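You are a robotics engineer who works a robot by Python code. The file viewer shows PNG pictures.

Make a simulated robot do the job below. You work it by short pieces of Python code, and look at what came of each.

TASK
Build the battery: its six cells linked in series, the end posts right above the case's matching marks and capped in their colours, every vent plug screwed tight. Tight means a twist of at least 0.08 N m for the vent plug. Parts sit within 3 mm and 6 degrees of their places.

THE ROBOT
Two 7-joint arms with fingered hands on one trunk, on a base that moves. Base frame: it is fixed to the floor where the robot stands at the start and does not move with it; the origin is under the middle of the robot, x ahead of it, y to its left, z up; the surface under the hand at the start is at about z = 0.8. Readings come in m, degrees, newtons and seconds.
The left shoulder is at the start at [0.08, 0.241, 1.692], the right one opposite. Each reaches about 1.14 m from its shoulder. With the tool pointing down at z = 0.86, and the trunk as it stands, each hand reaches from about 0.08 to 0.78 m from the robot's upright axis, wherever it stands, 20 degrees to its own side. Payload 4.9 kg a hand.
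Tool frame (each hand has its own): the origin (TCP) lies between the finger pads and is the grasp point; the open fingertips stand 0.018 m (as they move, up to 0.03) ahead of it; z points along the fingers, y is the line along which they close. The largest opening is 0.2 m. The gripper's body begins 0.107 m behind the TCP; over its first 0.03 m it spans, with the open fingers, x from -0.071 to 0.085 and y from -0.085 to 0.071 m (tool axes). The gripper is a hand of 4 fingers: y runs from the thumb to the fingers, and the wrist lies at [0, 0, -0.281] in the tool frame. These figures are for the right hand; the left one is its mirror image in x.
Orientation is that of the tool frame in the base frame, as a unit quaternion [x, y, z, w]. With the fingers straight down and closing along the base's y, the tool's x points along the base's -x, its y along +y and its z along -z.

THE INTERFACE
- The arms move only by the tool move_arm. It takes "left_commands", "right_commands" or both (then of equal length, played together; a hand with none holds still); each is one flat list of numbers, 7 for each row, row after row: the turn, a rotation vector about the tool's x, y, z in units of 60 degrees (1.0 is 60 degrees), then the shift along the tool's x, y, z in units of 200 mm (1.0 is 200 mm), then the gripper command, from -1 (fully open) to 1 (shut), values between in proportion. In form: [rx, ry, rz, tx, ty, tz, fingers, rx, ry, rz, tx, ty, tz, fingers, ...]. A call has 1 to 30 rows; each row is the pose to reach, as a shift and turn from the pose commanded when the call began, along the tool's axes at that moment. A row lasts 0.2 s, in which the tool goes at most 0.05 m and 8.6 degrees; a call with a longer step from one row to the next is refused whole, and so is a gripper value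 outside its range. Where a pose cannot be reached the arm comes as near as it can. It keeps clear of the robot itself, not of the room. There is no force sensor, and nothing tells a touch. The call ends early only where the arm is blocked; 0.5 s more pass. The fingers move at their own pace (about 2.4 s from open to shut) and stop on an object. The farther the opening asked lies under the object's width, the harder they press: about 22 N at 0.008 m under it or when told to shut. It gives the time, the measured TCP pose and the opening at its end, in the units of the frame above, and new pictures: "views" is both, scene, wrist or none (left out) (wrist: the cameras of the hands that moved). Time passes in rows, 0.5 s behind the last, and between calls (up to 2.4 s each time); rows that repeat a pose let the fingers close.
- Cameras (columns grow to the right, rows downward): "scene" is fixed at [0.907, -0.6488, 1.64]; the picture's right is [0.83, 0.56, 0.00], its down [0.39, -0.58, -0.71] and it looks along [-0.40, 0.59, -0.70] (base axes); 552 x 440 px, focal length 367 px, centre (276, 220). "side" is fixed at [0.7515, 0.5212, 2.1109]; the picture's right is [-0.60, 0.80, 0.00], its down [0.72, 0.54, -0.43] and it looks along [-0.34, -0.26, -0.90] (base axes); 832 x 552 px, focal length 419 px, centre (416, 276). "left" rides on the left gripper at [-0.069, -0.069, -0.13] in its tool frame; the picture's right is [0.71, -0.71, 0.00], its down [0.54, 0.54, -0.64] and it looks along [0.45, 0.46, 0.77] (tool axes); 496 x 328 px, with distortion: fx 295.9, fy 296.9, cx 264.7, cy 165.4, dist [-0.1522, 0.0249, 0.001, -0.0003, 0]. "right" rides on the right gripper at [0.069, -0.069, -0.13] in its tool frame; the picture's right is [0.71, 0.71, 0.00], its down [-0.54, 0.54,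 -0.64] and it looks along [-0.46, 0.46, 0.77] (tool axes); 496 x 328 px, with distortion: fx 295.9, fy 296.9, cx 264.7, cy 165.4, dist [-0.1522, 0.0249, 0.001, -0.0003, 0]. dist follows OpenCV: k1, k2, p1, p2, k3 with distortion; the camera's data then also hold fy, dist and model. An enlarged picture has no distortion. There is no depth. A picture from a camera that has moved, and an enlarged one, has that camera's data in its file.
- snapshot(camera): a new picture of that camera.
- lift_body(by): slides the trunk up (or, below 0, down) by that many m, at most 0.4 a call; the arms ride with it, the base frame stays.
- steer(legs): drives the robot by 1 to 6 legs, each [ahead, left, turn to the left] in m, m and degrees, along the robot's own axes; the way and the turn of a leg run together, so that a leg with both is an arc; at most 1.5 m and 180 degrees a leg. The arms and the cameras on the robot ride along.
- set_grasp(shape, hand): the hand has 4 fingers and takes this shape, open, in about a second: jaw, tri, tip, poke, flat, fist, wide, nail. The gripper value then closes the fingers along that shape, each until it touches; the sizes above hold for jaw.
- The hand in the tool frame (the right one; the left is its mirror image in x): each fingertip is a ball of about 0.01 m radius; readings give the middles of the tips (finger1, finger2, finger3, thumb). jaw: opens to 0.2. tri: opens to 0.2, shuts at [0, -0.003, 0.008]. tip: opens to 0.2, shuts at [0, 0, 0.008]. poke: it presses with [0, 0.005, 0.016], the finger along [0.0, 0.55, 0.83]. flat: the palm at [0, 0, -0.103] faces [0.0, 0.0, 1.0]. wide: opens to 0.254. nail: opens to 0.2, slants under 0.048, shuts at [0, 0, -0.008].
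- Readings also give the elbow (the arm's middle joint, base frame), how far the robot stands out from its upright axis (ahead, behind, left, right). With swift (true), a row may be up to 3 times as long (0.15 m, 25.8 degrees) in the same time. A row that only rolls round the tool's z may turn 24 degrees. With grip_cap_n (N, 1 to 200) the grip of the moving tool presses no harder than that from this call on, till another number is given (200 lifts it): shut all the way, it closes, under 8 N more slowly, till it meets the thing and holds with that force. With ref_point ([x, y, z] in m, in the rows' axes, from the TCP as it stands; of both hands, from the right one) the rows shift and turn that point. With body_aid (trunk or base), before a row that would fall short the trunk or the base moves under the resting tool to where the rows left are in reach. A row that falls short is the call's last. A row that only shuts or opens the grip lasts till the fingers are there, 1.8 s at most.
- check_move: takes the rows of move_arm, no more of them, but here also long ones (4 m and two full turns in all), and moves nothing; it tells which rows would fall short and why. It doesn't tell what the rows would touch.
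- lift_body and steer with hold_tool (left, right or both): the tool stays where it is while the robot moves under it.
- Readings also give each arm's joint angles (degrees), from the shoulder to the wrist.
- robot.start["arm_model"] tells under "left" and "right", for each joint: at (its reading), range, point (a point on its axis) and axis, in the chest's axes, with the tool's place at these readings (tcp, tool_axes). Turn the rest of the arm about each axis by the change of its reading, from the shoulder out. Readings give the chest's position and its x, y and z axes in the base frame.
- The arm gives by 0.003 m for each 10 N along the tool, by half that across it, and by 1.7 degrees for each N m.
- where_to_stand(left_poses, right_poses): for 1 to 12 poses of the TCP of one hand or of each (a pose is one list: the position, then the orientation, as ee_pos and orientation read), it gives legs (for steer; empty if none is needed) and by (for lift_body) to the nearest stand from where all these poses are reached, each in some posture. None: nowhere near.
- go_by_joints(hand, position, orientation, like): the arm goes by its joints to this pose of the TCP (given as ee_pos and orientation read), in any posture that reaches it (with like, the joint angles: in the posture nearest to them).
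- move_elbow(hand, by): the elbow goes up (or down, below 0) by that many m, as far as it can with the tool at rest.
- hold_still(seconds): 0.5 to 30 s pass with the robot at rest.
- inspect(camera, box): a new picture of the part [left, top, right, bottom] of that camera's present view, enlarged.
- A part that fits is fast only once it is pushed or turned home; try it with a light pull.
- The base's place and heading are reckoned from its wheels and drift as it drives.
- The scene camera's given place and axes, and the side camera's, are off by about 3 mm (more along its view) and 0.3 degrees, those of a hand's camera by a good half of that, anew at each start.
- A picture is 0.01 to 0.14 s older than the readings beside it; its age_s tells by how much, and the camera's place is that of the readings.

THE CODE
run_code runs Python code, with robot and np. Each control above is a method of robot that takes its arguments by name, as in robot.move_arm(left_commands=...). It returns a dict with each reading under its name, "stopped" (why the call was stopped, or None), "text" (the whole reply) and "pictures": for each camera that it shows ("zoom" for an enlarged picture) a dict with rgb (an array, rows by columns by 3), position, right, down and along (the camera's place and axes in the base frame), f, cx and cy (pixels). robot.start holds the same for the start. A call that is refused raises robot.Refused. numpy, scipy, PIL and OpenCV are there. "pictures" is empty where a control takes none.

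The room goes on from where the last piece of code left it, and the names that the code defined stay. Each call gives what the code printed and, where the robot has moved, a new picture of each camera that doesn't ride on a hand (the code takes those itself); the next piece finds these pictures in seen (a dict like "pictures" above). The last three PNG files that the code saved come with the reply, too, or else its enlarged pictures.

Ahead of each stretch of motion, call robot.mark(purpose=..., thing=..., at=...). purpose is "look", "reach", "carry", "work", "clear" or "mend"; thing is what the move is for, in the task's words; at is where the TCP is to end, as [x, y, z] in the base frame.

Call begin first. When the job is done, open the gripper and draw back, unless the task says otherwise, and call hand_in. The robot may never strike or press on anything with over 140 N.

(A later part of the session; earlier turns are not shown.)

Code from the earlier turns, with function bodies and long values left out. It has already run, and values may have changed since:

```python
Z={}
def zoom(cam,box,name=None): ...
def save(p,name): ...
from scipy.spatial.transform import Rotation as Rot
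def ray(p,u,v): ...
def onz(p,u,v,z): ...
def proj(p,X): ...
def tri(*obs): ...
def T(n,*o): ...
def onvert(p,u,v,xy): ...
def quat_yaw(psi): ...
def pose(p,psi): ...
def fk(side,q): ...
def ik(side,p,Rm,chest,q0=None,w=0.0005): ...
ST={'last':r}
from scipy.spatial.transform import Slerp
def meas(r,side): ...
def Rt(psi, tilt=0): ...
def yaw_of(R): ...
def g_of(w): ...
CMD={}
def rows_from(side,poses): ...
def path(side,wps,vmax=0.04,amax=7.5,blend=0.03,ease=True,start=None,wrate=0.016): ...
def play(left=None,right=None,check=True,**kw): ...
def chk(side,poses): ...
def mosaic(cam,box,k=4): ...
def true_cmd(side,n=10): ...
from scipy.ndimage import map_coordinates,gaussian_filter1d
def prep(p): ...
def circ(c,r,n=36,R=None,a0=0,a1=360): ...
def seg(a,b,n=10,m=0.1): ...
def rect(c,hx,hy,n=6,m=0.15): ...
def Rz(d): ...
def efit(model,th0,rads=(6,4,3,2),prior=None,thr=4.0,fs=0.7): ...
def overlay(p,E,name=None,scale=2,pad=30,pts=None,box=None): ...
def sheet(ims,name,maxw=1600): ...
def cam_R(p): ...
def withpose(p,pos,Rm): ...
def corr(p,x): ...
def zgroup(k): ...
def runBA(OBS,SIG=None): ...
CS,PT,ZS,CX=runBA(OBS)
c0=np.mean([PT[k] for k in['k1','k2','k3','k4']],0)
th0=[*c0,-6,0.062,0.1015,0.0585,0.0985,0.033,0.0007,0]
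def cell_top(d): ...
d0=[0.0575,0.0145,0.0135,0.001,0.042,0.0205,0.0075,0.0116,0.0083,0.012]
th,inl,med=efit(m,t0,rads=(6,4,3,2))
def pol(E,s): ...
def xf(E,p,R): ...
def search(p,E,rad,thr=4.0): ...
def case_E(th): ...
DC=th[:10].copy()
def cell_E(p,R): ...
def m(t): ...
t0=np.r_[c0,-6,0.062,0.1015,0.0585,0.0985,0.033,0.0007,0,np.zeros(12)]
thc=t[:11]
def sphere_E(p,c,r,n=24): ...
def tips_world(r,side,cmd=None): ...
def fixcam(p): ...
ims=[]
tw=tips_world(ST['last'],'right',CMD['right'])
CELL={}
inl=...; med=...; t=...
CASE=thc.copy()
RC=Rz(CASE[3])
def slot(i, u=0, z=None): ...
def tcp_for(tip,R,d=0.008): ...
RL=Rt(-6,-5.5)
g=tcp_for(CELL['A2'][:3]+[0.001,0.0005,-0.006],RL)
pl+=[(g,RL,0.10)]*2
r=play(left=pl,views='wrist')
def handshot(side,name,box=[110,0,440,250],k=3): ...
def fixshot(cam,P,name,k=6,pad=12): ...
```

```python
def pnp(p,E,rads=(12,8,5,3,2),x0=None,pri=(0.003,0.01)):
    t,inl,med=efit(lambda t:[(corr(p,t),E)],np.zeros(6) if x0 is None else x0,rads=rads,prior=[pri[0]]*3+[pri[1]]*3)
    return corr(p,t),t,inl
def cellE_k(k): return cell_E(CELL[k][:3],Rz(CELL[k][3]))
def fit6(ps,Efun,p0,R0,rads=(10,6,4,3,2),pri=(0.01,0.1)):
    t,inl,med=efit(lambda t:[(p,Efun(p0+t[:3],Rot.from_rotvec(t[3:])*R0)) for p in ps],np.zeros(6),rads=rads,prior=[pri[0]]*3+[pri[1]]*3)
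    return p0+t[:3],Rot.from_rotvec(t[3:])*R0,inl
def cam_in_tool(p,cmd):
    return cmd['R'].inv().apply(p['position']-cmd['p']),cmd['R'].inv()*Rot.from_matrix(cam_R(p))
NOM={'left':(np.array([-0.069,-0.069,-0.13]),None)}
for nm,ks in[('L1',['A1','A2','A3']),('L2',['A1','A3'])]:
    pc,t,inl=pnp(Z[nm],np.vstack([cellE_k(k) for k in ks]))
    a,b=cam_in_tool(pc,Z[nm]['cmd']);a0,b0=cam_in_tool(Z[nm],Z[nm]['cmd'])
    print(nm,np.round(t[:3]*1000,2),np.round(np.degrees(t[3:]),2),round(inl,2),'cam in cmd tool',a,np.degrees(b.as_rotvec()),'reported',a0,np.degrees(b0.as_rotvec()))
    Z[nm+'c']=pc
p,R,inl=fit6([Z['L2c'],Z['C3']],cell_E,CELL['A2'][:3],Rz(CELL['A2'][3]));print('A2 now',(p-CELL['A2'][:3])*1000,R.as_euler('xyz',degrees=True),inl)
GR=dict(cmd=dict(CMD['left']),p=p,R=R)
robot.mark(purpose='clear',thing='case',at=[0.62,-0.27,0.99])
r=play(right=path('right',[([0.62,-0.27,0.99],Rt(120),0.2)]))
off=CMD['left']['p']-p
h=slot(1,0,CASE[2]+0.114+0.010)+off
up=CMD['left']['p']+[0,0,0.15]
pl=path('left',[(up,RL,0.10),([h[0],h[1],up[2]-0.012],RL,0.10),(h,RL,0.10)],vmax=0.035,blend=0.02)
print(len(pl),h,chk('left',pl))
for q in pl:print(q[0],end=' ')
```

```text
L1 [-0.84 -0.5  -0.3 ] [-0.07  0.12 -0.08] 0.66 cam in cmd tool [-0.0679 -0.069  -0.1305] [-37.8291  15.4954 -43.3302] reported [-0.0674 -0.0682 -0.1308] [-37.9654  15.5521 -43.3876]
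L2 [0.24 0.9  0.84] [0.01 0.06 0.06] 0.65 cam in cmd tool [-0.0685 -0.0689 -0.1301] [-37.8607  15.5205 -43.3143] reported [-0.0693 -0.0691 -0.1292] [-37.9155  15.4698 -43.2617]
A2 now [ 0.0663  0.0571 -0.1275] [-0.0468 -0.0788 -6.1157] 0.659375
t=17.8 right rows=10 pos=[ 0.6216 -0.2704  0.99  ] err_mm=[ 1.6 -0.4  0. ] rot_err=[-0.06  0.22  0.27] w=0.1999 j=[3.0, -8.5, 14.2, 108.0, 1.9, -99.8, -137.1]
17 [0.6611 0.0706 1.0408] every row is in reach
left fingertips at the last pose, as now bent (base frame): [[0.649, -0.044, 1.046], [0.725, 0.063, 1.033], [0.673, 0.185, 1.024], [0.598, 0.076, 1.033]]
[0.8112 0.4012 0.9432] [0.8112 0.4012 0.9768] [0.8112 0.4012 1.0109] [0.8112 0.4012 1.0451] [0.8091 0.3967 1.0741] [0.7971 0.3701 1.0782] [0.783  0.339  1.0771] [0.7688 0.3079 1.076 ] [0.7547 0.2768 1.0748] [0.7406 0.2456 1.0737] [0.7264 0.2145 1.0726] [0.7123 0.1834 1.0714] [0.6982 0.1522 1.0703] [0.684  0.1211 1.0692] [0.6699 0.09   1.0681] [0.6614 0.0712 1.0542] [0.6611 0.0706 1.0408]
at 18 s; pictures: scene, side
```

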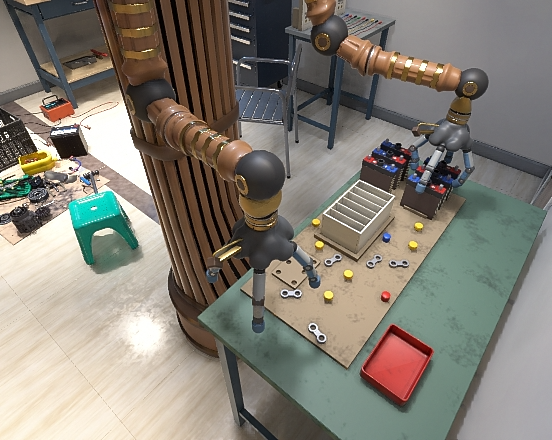

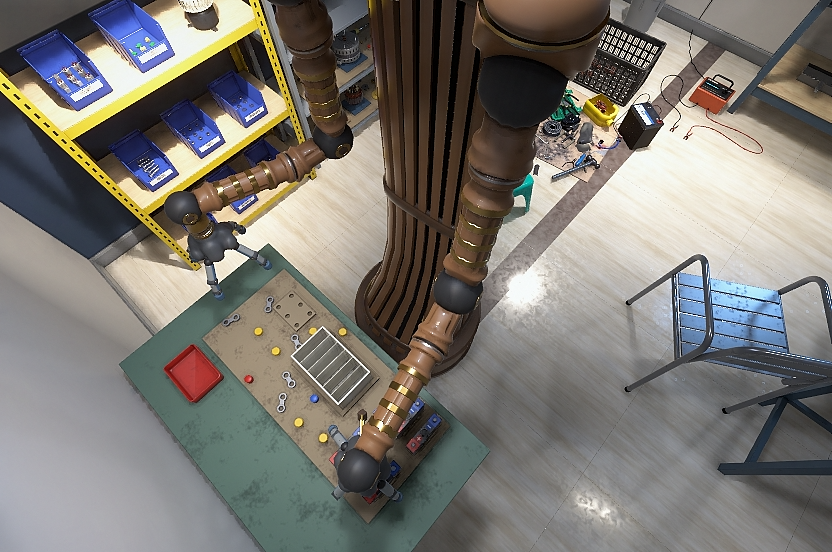

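```python
print(ST['last']['text'])
g=CMD['left']['p']
save(fixshot('scene',[g+[-0.1,-0.12,0.05],g+[0.1,0.12,0.1],g+[0.08,0,-0.1]],'C3b'),'b.png')
```

```text
t: 17.8
left_ee_pos: [0.811, 0.3997, 0.9297]
left_orientation: [0.742, 0.669, -0.036, 0.032]
left_grip_width: 0.1092
left_shape: tip
left_fingertips: [[-0.1151, 0.0003, 0.0063], [-0.0005, 0.0645, 0.0084], [0.1163, 0.0002, 0.0061], [0.0003, -0.0629, 0.008]]
left_joint angles: [16.8, 15.0, -10.6, 72.6, 8.2, -88.4, -12.7]
left_elbow: [0.4012, 0.3782, 1.2715]
right_ee_pos: [0.6216, -0.2704, 0.99]
right_orientation: [-0.261, 0.965, 0.0, -0.002]
right_grip_width: 0.1999
right_shape: jaw
right_fingertips: [[0.1088, -0.0007, 0.0071], [0.0004, 0.1096, 0.0088], [-0.1089, 0.0005, 0.0078], [0.0, -0.1101, 0.008]]
right_joint angles: [3.0, -8.5, 14.2, 108.0, 1.9, -99.8, -137.1]
right_elbow: [0.221, -0.1494, 1.2441]
right joints allow a turn about the tool's z of: [310.0, -30.0]
trunk travel left (down, up): [-0.71, 0.13]
robot x, y, heading: [0.1704, 0.1018, -0.1]
stands out: [0.745, 0.3, 0.427, 0.494]
chest position: [0.1762, 0.1013, 1.693]
chest axes: [[1.0, -0.0028, -0.0033], [0.0028, 1.0, -0.0001], [0.0033, 0.0001, 1.0]]
at 18 s; pictures: b.png
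```

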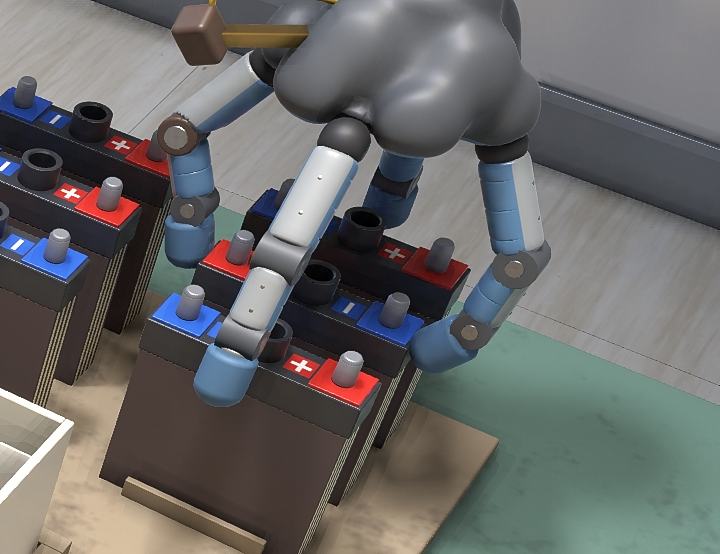

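```python
robot.mark(purpose='carry',thing='cell',at=h.tolist())
r=play(left=pl,views='none');print(r['left_fingertips'])
save(handshot('left','L3',box=[60,0,440,250]),'a.png')
save(fixshot('scene',[h+[-0.08,0,0.03],h+[0.08,0,0.03],h+[0.08,0,-0.2],h+[0.09,0.2,-0.12]],'C4'),'b.png')
save(fixshot('side',[h+[-0.08,0,0.0],h+[0.08,0,0.0],h+[0.08,0.2,-0.15],h+[-0.08,0.2,-0.15]],'S4'),'c.png')
```

```text
t=22.2 left rows=17 pos=[0.6613 0.0712 1.0399] err_mm=[ 0.2  0.6 -0.9] rot_err=[-0.1  -0.04  0.08] w=0.1076 j=[-7.2, 3.5, -24.5, 102.7, 6.6, -103.2, 27.6]
[[-0.1151, 0.0003, 0.0063], [-0.0005, 0.0641, 0.0081], [0.1163, 0.0002, 0.0061], [0.0003, -0.0629, 0.008]]
at 22 s; pictures: scene, side, a.png, b.png, c.png
```

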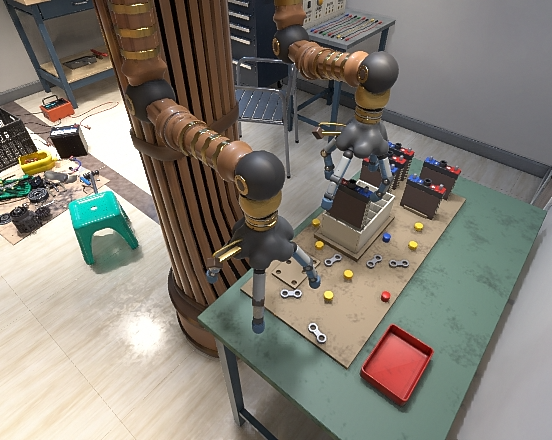

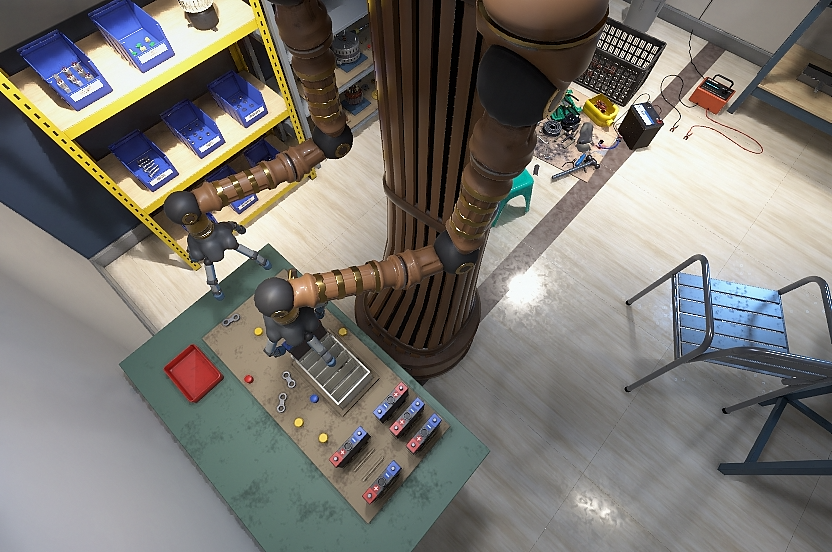

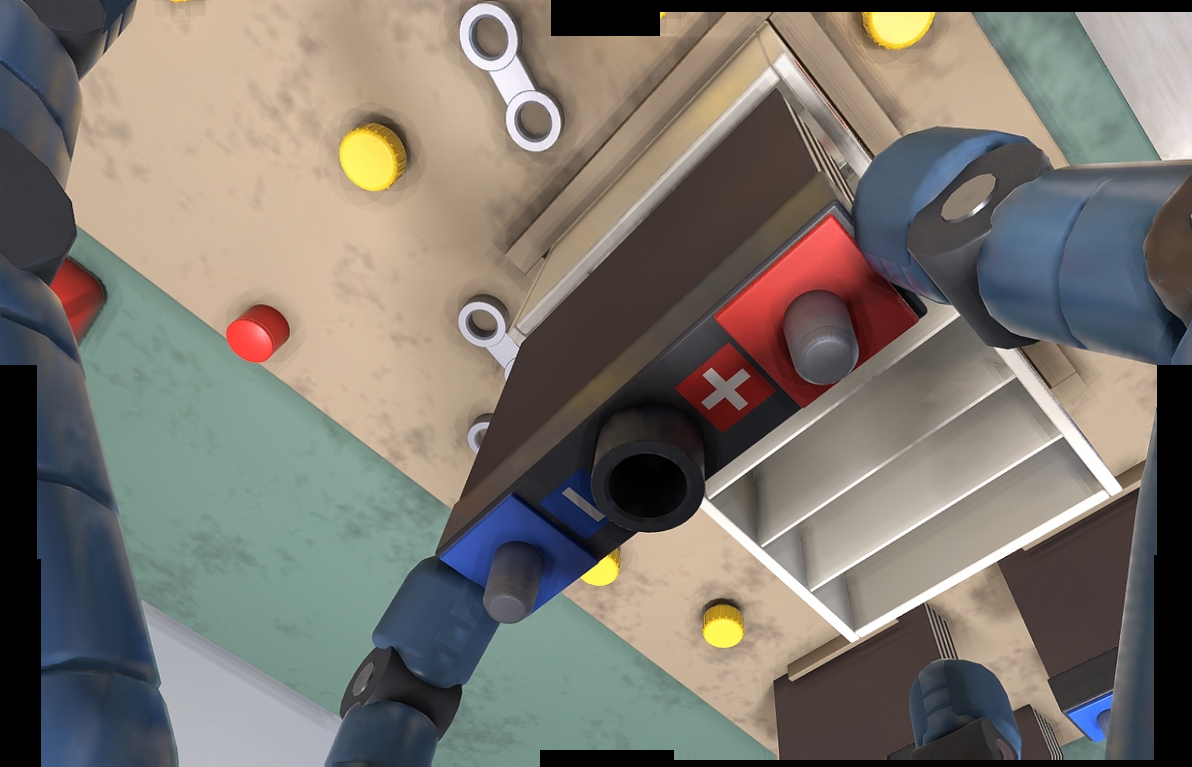

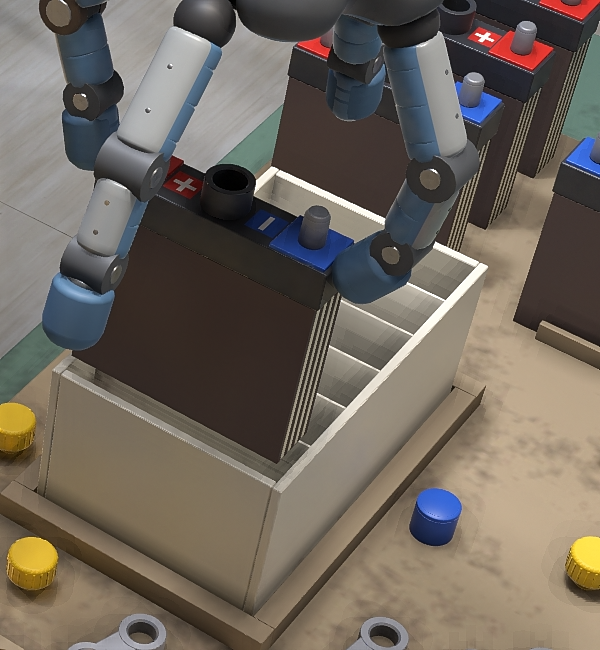

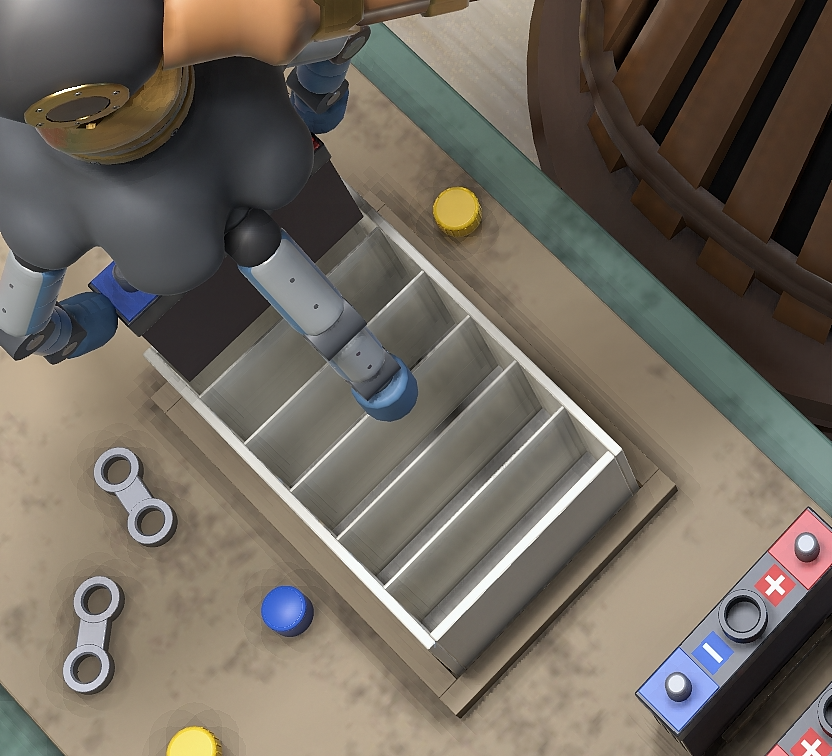

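```python
def body_E(p,R,campos,bl,bw,H):
    c=R.inv().apply(np.array(campos)-p);E=[]
    vx={s:c[0]*s>bl for s in(-1,1)};vy={s:c[1]*s>bw for s in(-1,1)}
    for s in(-1,1):
        if vy[s]:E.append(seg([-bl,s*bw,-H],[bl,s*bw,-H],24,0.03))
        if vx[s]:E.append(seg([s*bl,-bw,-H],[s*bl,bw,-H],6,0.1))
        for q in(-1,1):
            if vx[s]!=vy[q]:E.append(seg([s*bl,q*bw,-H],[s*bl,q*bw,-0.02],18,0.03))
    return xf(np.vstack(E),p,R)
# body size from the cell in its rack
pA=CELL['A1'][:3];RA=Rz(CELL['A1'][3]);pB=CELL['A2'][:3];RB=Rz(CELL['A2'][3])
t,inl,med=efit(lambda t:[(CS['C'],body_E(pA,RA,CS['C']['position'],*t)),(Z['L2c'],body_E(pB,RB,Z['L2c']['position'],*t)),(Z['L1c'],body_E(pB,RB,Z['L1c']['position'],*t))],[0.056,0.0128,0.114],rads=(6,4,3,2))
print('body',t,inl);BD=t
MOUNT={'left':cam_in_tool(Z['L2c'],Z['L2']['cmd'])}
def handcam(p,side=None):
    side=side or p['cam'];a,b=MOUNT[side];c=p['cmd']
    return withpose(p,c['p']+c['R'].apply(a),(c['R']*b).as_matrix())
def fit_cell(ps,p0,R0,rads=(10,6,4,3,2),body=True):
    def m(t):
        p=p0+t[:3];R=Rot.from_rotvec(t[3:])*R0
        return [(c,np.vstack([cell_E(p,R)]+([body_E(p,R,c['position'],*BD)] if body else []))) for c in ps]
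    t,inl,med=efit(m,np.zeros(6),rads=rads,prior=[0.01]*3+[0.1]*3)
    return p0+t[:3],Rot.from_rotvec(t[3:])*R0,inl,m(t)
def incase(P,i=3.5): return RC.inv().apply(np.array(P)-slot(i))
def held_pred(side='left'):
    c=CMD[side];g=GR['cmd'];dR=c['R']*g['R'].inv()
    return c['p']+dR.apply(GR['p']-g['p']),dR*GR['R']
L3=handcam(Z['L3']);L3c,t,inl=pnp(L3,case_E(CASE),rads=(8,5,3,2),pri=(0.001,0.002));print('pnp',np.round(t[:3]*1000,2),np.round(np.degrees(t[3:]),2),inl)
p0,R0=held_pred()
p,R,inl,mm=fit_cell([L3c,Z['C4'],Z['S4']],p0,R0,rads=(14,10,6,4,3,2))
print('vs pred',(p-p0)*1000,np.degrees((R*R0.inv()).as_rotvec()),inl)
print('top in slot',incase(p,1)*1000,'bottom',incase(p+R.apply([0,0,-BD[2]]),1)*1000,(RC.inv()*R).as_euler('xyz',degrees=True))
sheet([overlay(c,np.vstack([E,case_E(CASE)[:,:6]]),scale=1.5,pad=10) for c,E in mm[:1]],'a.png')
sheet([overlay(c,np.vstack([E,case_E(CASE)[:,:6]]),scale=1.7,pad=10) for c,E in mm[1:]],'b.png',2000)
```

```text
body [0.0553 0.0139 0.1163] 0.702020202020202
pnp [0.4  1.02 0.62] [ 0.12 -0.03 -0.09] 0.6325301204819277
vs pred [ 0.0962  1.708  -1.9393] [-1.3371 -0.2878 -0.1807] 0.49702380952380953
top in slot [ -0.0822   1.7087 122.0607] bottom [ 0.9367 -1.027   5.7806] [-1.345  -0.5093 -0.3109]
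at 22 s; pictures: a.png, b.png
```

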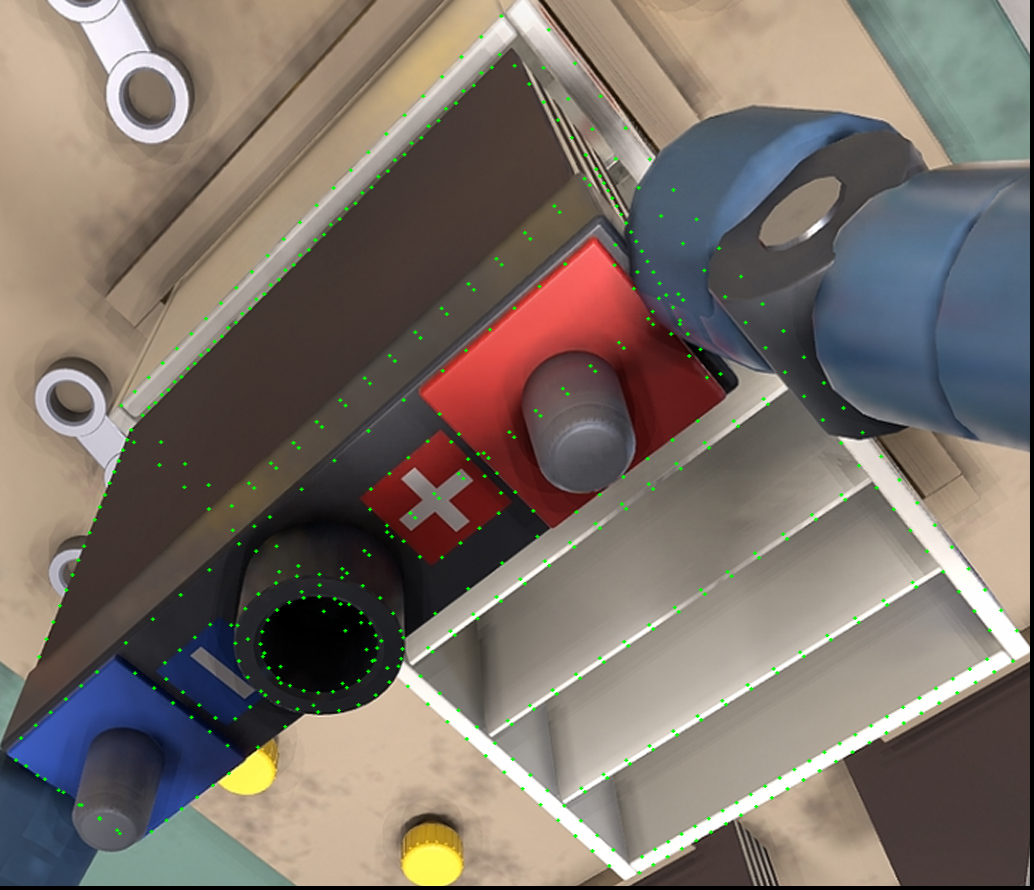

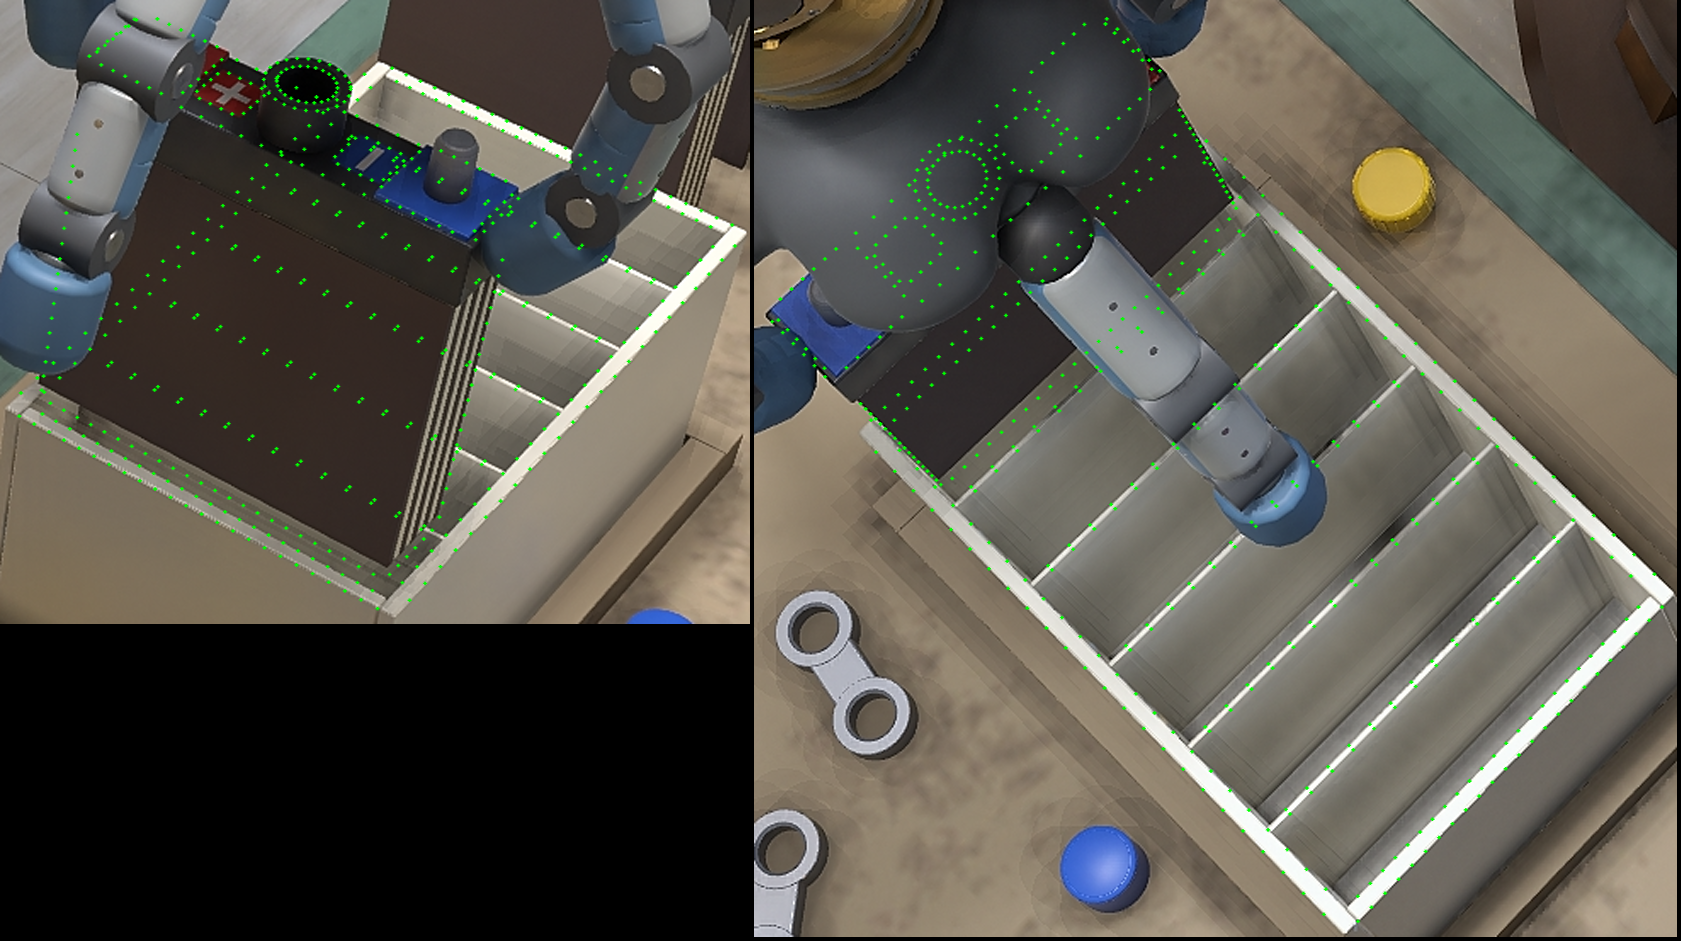

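```python
def m(t):
    p1=p+t[:3];R1=Rot.from_rotvec(t[3:6])*R;bd=t[6:9]
    o=[(c,np.vstack([cell_E(p1,R1),body_E(p1,R1,c['position'],*bd)])) for c in[L3c,Z['C4'],Z['S4']]]
    return o+[(CS['C'],body_E(pA,RA,CS['C']['position'],*bd)),(Z['L2c'],body_E(pB,RB,Z['L2c']['position'],*bd)),(Z['L1c'],body_E(pB,RB,Z['L1c']['position'],*bd))]
t,inl,med=efit(m,np.r_[np.zeros(6),0.0555,0.013,0.114],rads=(6,4,3,2,2));print(t,inl)
BD=t[6:9];p=p+t[:3];R=Rot.from_rotvec(t[3:6])*R
print('top in slot',incase(p,1)*1000,'bottom',incase(p+R.apply([0,0,-BD[2]]),1)*1000,(RC.inv()*R).as_euler('xyz',degrees=True))
mm=m(np.r_[np.zeros(6),BD])
sheet([overlay(c,E[-70:],scale=2.2,pad=15) for c,E in mm[1:3]]+[overlay(mm[3][0],mm[3][1],scale=2.2,pad=15)],'b.png',2000)
```

```text
[-0.     -0.      0.     -0.0058  0.002   0.0052  0.0552  0.014   0.1111] 0.5632183908045977
top in slot [ -0.1049   1.6786 122.093 ] bottom [ 0.7271 -1.5907 11.015 ] [-1.6857 -0.4295 -0.0129]
at 22 s; pictures: none, as the robot has not moved
```

```python
def hand_for(side,p,R,pd,Rd):
    c=CMD[side];dR=Rd*R.inv();return np.array(pd)+dR.apply(c['p']-p),dR*c['R']
ph,Rh=hand_for('left',p,R,slot(1,0,p[2])+RC.apply([0,0.0003,0]),RC)
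ZH=0.9314
GI=dict(ph=ph,Rh=Rh,top=p[2])
dz=lambda ztop:np.array([0,0,ztop-GI['top']])
pl=[(ph+[0,0,-0.003],Rh,0.1),(ph+[0,0,-0.008],Rh,0.1),(ph+[0,0,-0.016],Rh,0.1),(ph+[0,0,-0.03],Rh,0.1)]
robot.mark(purpose='carry',thing='cell',at=(ph+dz(ZH)).tolist())
r=play(left=pl);print(r['left_fingertips'])
h=CMD['left']['p']
save(fixshot('scene',[h+[-0.08,0,0.03],h+[0.08,0,0.03],h+[0.08,0,-0.15],h+[0.09,0.1,-0.1]],'C5'),'b.png')
```

```text
t=23.6 left rows=4 pos=[0.6606 0.0686 1.0114] err_mm=[-0.5 -0.5  0.6] rot_err=[-0.11 -0.13  0.13] w=0.1076 j=[-7.9, 3.8, -25.0, 98.4, 5.3, -100.0, 28.1]
[[-0.1151, 0.0003, 0.0063], [-0.0005, 0.0641, 0.0081], [0.1163, 0.0002, 0.0061], [0.0003, -0.0629, 0.008]]
at 24 s; pictures: scene, side, b.png
```

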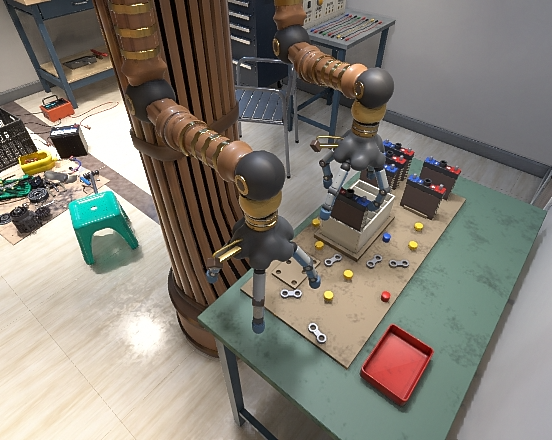

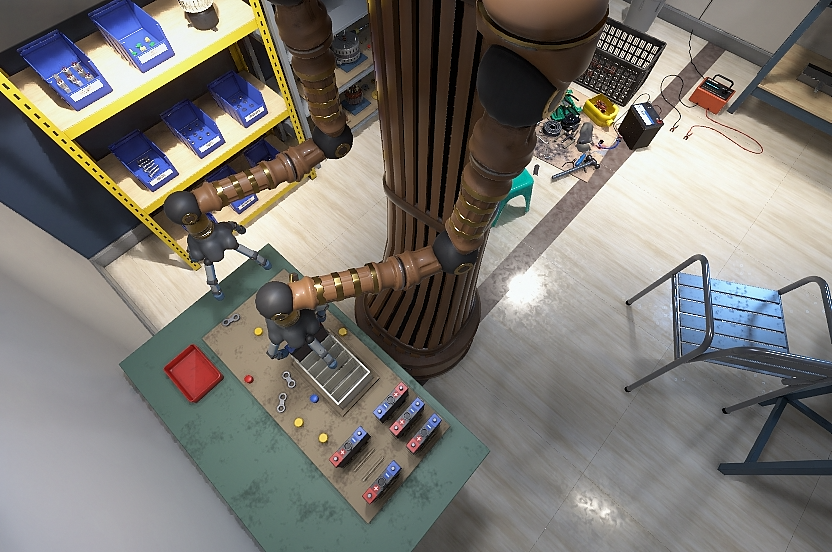

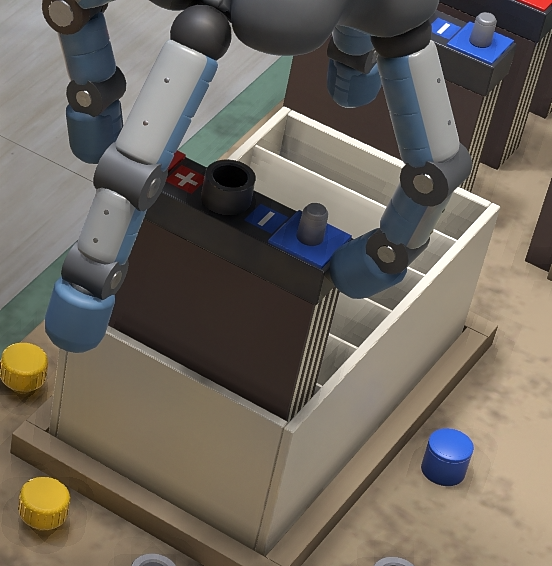

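```python
tip0=GI['ph']+GI['Rh'].apply([0,0,0.008])
Rup=Rt(-6,0)
def at_top(ztop,R): return tcp_for(tip0+dz(ztop),R)
sl=Slerp([0,1],Rot.concatenate([GI['Rh'],Rup]))
pl=[(at_top(z,sl(a)),sl(a),0.1) for z,a in[(0.99,0),(0.968,0.3),(0.95,0.7),(0.939,1),(0.933,1),(0.930,1)]]
r=play(left=pl);print(r['left_fingertips'])
h=CMD['left']['p']
save(fixshot('scene',[h+[-0.08,0,0.05],h+[0.08,0,0.05],h+[0.08,0,-0.1],h+[0.09,0.2,0]],'C6'),'b.png')
L=handcam(handshot('left','L4',box=[110,0,440,250]));save(L,'a.png')
Lc,t,inl=pnp(L,case_E(CASE),rads=(12,8,5,3,2),pri=(0.002,0.003));print('pnp',np.round(t[:3]*1000,2),np.round(np.degrees(t[3:]),2),inl)
p,R,inl,mm=fit_cell([Lc,Z['C6']],slot(1,0,0.932),RC,rads=(14,10,6,4,3,2),body=False)
print(p,'top in slot',incase(p,1)*1000,(RC.inv()*R).as_euler('xyz',degrees=True),inl)
sheet([overlay(c,E,scale=s,pad=30) for (c,E),s in zip(mm,(1.2,3))],'c.png',2000)
```

```text
t=25.1 left rows=6 pos=[0.6607 0.0683 0.9376] err_mm=[-0.3 -0.3  3.6] rot_err=[-0.09 -0.08  0.16] w=0.1076 j=[-9.6, 4.8, -26.2, 87.1, 2.1, -91.2, 30.0]
[[-0.1151, 0.0003, 0.0063], [-0.0005, 0.0641, 0.0081], [0.1163, 0.0002, 0.0061], [-0.0001, -0.0644, 0.0081]]
pnp [-0.29 -2.68  3.26] [-0.05 -0.12 -0.11] 0.23795180722891565
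[0.6596 0.0691 0.9333] top in slot [-0.4629 -0.3809 18.6457] [ 0.7508 -0.1632 -0.5171] 0.425
at 25 s; pictures: scene, side, b.png, a.png, c.png
```

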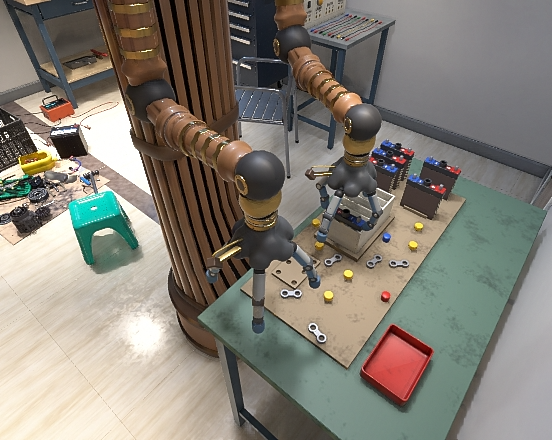

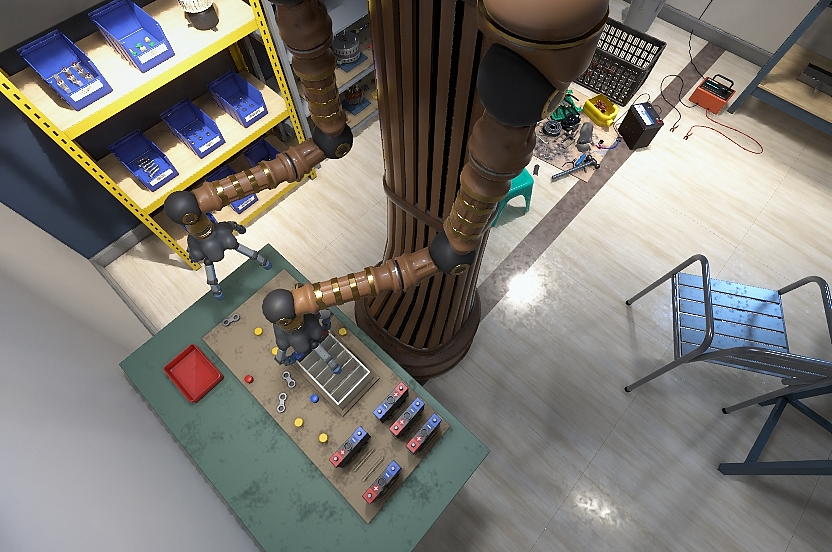

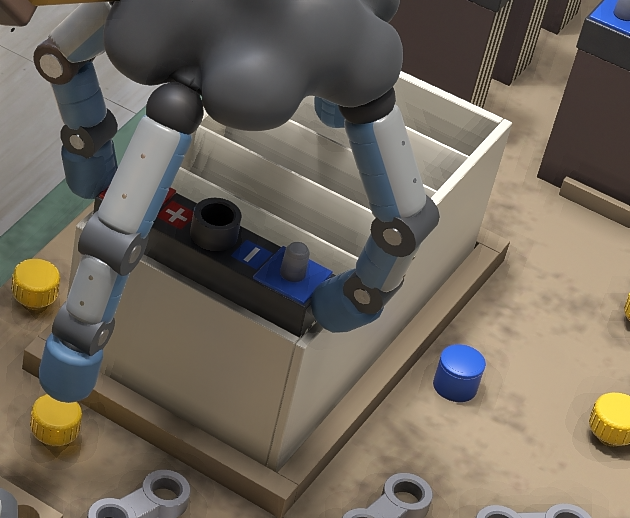

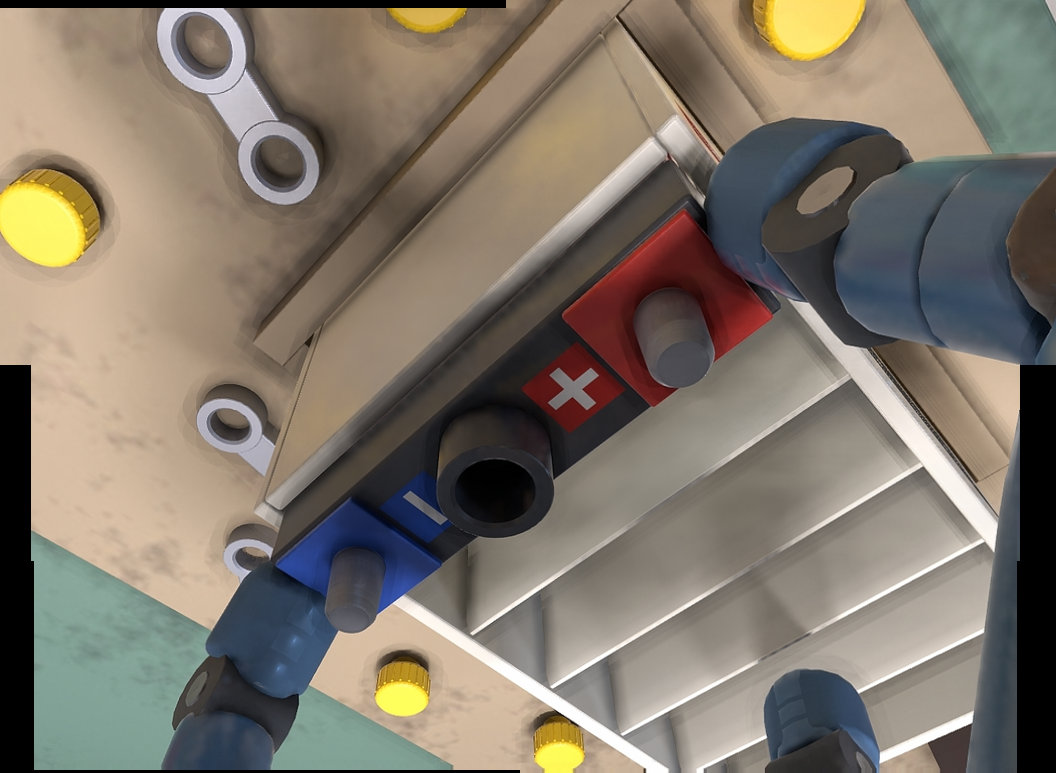

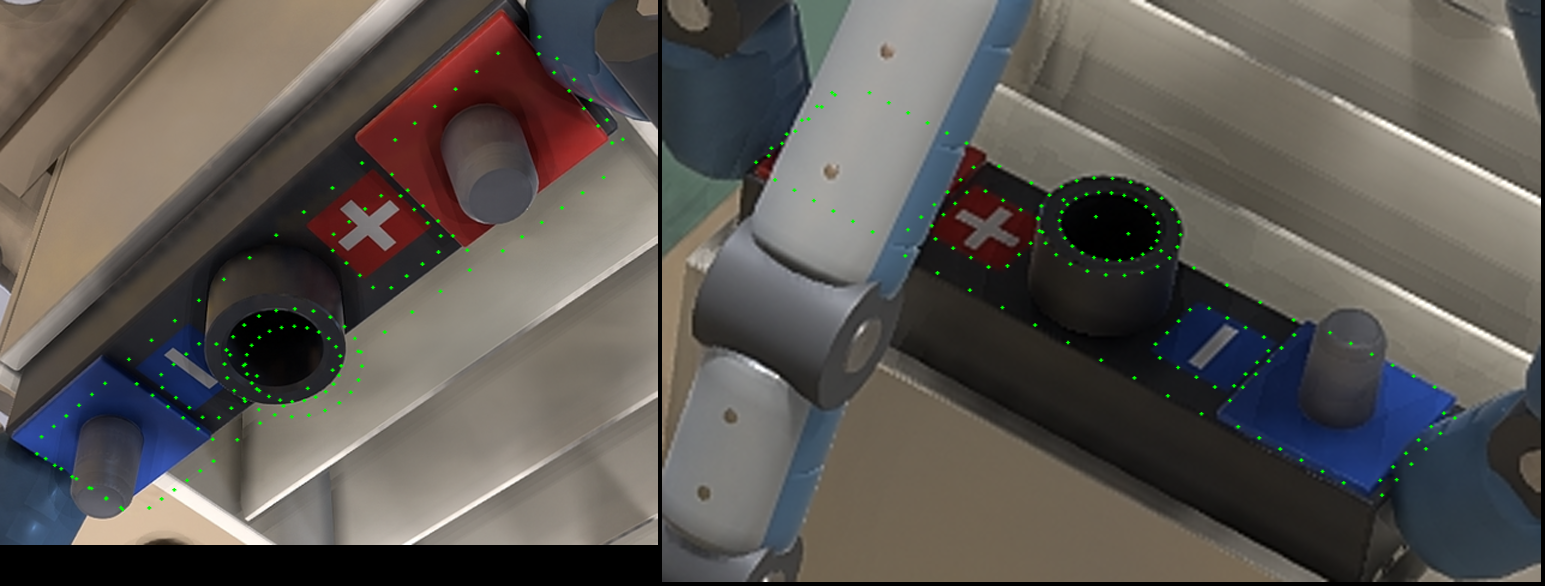

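```python
def handcam(p,side=None,dz=None):
    side=side or p['cam'];a,b=MOUNT[side];c=p['cmd'];pm,_=meas(p['read'],side);d=pm-c['p']
    d=np.where(np.abs(d)>0.0018,d,0)
    return withpose(p,c['p']+d+c['R'].apply(a),(c['R']*b).as_matrix())
L=handcam(Z['L4'])
Lc,t,inl=pnp(L,case_E(CASE),rads=(8,5,3,2),pri=(0.001,0.002));print('pnp',np.round(t[:3]*1000,2),np.round(np.degrees(t[3:]),2),inl)
p,R,inl,mm=fit_cell([Lc,Z['C6']],slot(1,0,0.9333),RC,rads=(14,10,6,4,3,2),body=False)
print(p,'top in slot',incase(p,1)*1000,(RC.inv()*R).as_euler('xyz',degrees=True),inl)
sheet([overlay(c,np.vstack([E,case_E(CASE)[:,:6]]),scale=s,pad=30) for (c,E),s in zip(mm,(1.2,1.5))],'c.png',2100)
# floor height: lower edge of the dividers seen from the side camera in the empty case
S=CS['S']
ims=[]
for zf in(0.818,0.821,0.824):
    E=xf(np.vstack([seg([-0.058,(i)*CASE[8]+0.0008,0],[0.058,i*CASE[8]+0.0008,0],14,0.05) for i in(1,2)]),[CASE[0],CASE[1],zf],RC)
    t,inl,med=efit(lambda t:[(S,xf(E,[0,0,t[0]],Rz(0)))],[0.0],rads=(3,2),thr=2);print(zf+t[0],inl)
```

```text
pnp [ 0.75  1.13 -0.38] [ 0.18 -0.01  0.03] 0.5150602409638554
[0.6597 0.0693 0.9334] top in slot [-0.3772 -0.1759 18.6562] [ 0.3652 -0.1568 -0.2671] 0.603125
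0.8165114702422273 1.0
0.816502947970275 1.0
0.821717990741872 1.0
at 25 s; pictures: c.png
```

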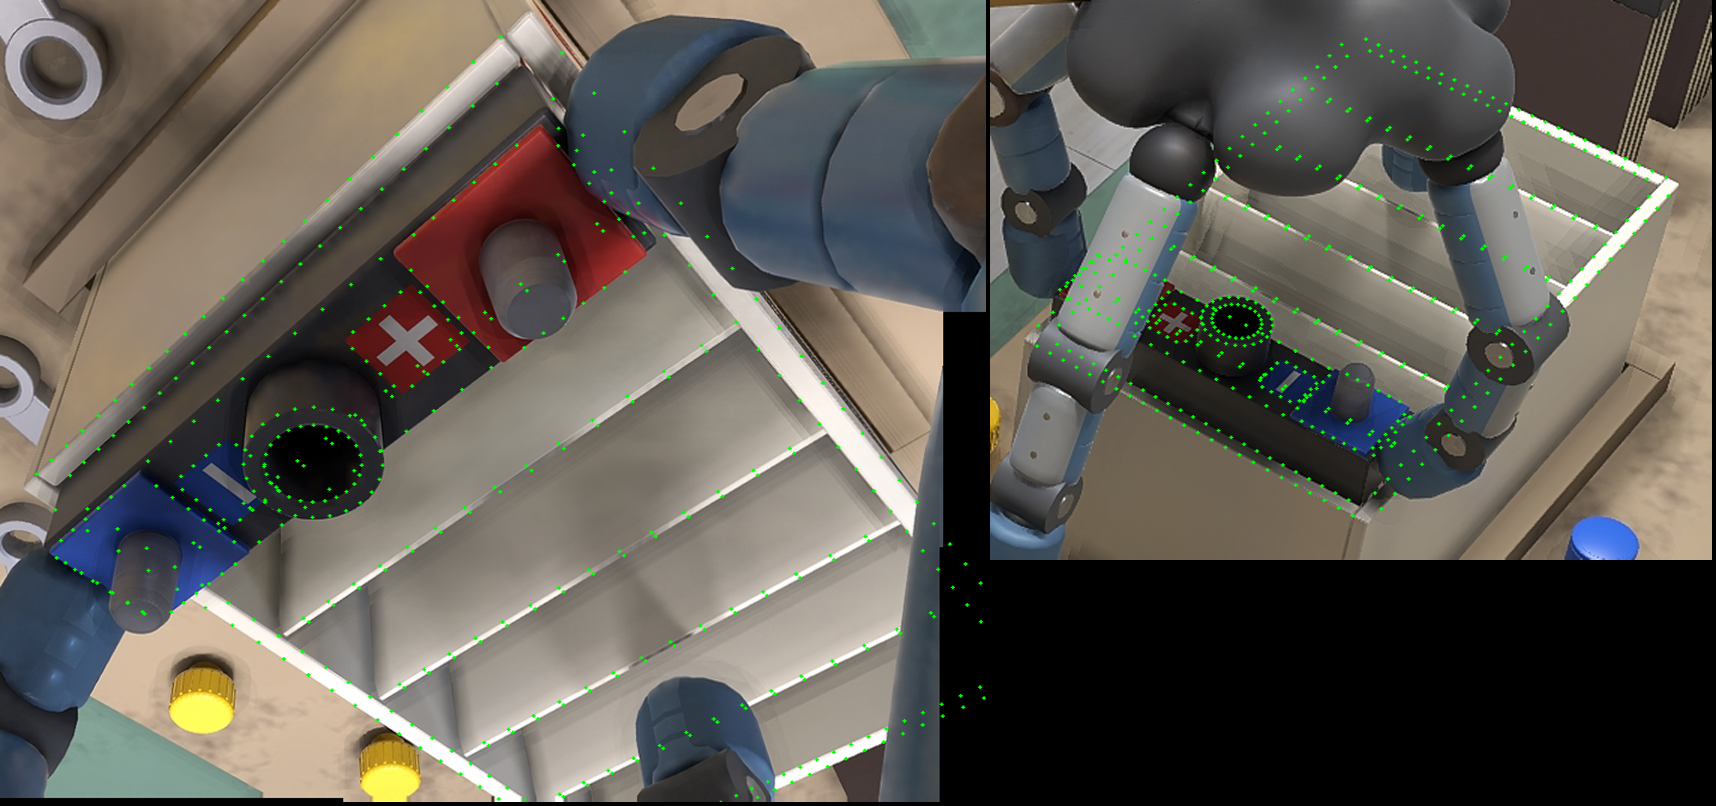

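```python
robot.mark(purpose='work',thing='cell',at=at_top(0.9265,Rup).tolist())
r=play(left=[(at_top(0.9265,Rup),Rup,0.1)]);print(r['left_fingertips'])
def cell_top_C(i,z0=0.9333,name='Ct'):
    c=slot(i,0,z0);C=fixshot('scene',[c+[-0.06,0,0.02],c+[0.06,0,-0.02]],name)
    t,inl,med=efit(lambda t:[(C,cell_E(slot(i,t[0],t[1])+RC.apply([0,t[2],0]),RC))],[0,z0,0],rads=(6,4,3,2),prior=[0.002,0.01,0.0002])
    return t,inl
print(cell_top_C(1))
C=Z['C6'];print(efit(lambda t:[(C,cell_E(slot(1,t[0],t[1])+RC.apply([0,t[2],0]),RC))],[0,0.9333,0],rads=(6,4,3,2),prior=[0.002,0.01,0.0002]))
save(Z['Ct'],'a.png')
```

```text
t=25.6 left rows=1 pos=[0.6606 0.0683 0.9363] err_mm=[-0.4 -0.3  5.8] rot_err=[-0.09 -0.08  0.16] w=0.1076 j=[-9.6, 4.9, -26.1, 86.9, 2.3, -91.1, 29.9]
[[-0.1151, 0.0003, 0.0063], [-0.0005, 0.0641, 0.0081], [0.1163, 0.0002, 0.0061], [-0.0001, -0.0644, 0.0081]]
(array([-0.0002,  0.9332,  0.    ]), 0.6625)
(array([-0.0006,  0.933 ,  0.    ]), 0.63125, 0.429137645411237)
at 26 s; pictures: scene, side, a.png
```

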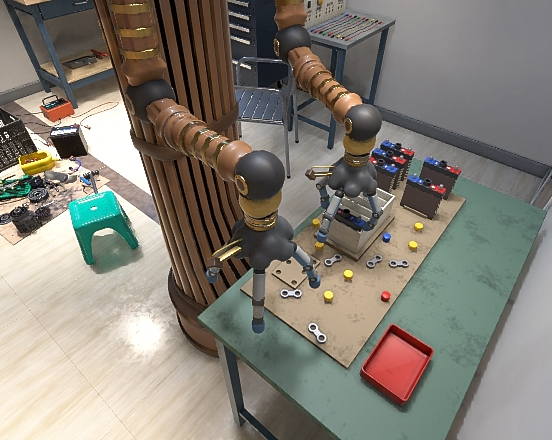

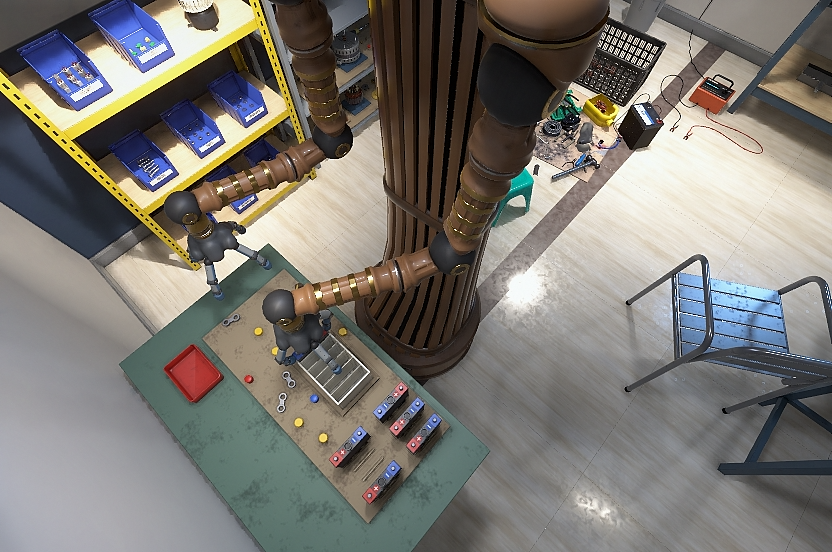

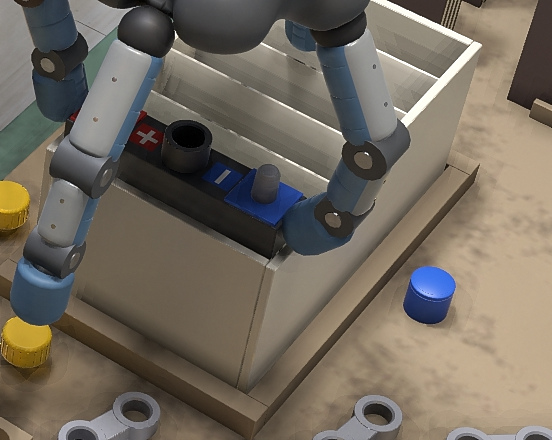

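```python
robot.mark(purpose='work',thing='cell',at=at_top(0.9365,Rup).tolist())
r=play(left=[(at_top(0.9365,Rup),Rup,0.1)]);print(r['left_fingertips'])
print(cell_top_C(1,0.935))
C=Z['Ct'];print(efit(lambda t:[(C,xf(case_E(CASE),[0,0,t[0]],Rz(0)))],[0.],rads=(5,3,2)))
save(Z['Ct'],'a.png')
```

```text
t=26.3 left rows=1 pos=[0.6608 0.0688 0.9405] err_mm=[-0.2  0.2  0. ] rot_err=[-0.17 -0.15  0.16] w=0.1076 j=[-9.6, 4.6, -26.1, 88.0, 2.0, -91.8, 29.9]
[[-0.1151, 0.0003, 0.0063], [-0.0005, 0.0641, 0.0081], [0.1163, 0.0002, 0.0061], [-0.0001, -0.0644, 0.0081]]
(array([0.0001, 0.9355, 0.    ]), 0.6375)
(array([-0.0001]), 0.39457831325301207, 0.12398643712075305)
at 26 s; pictures: scene, side, a.png
```

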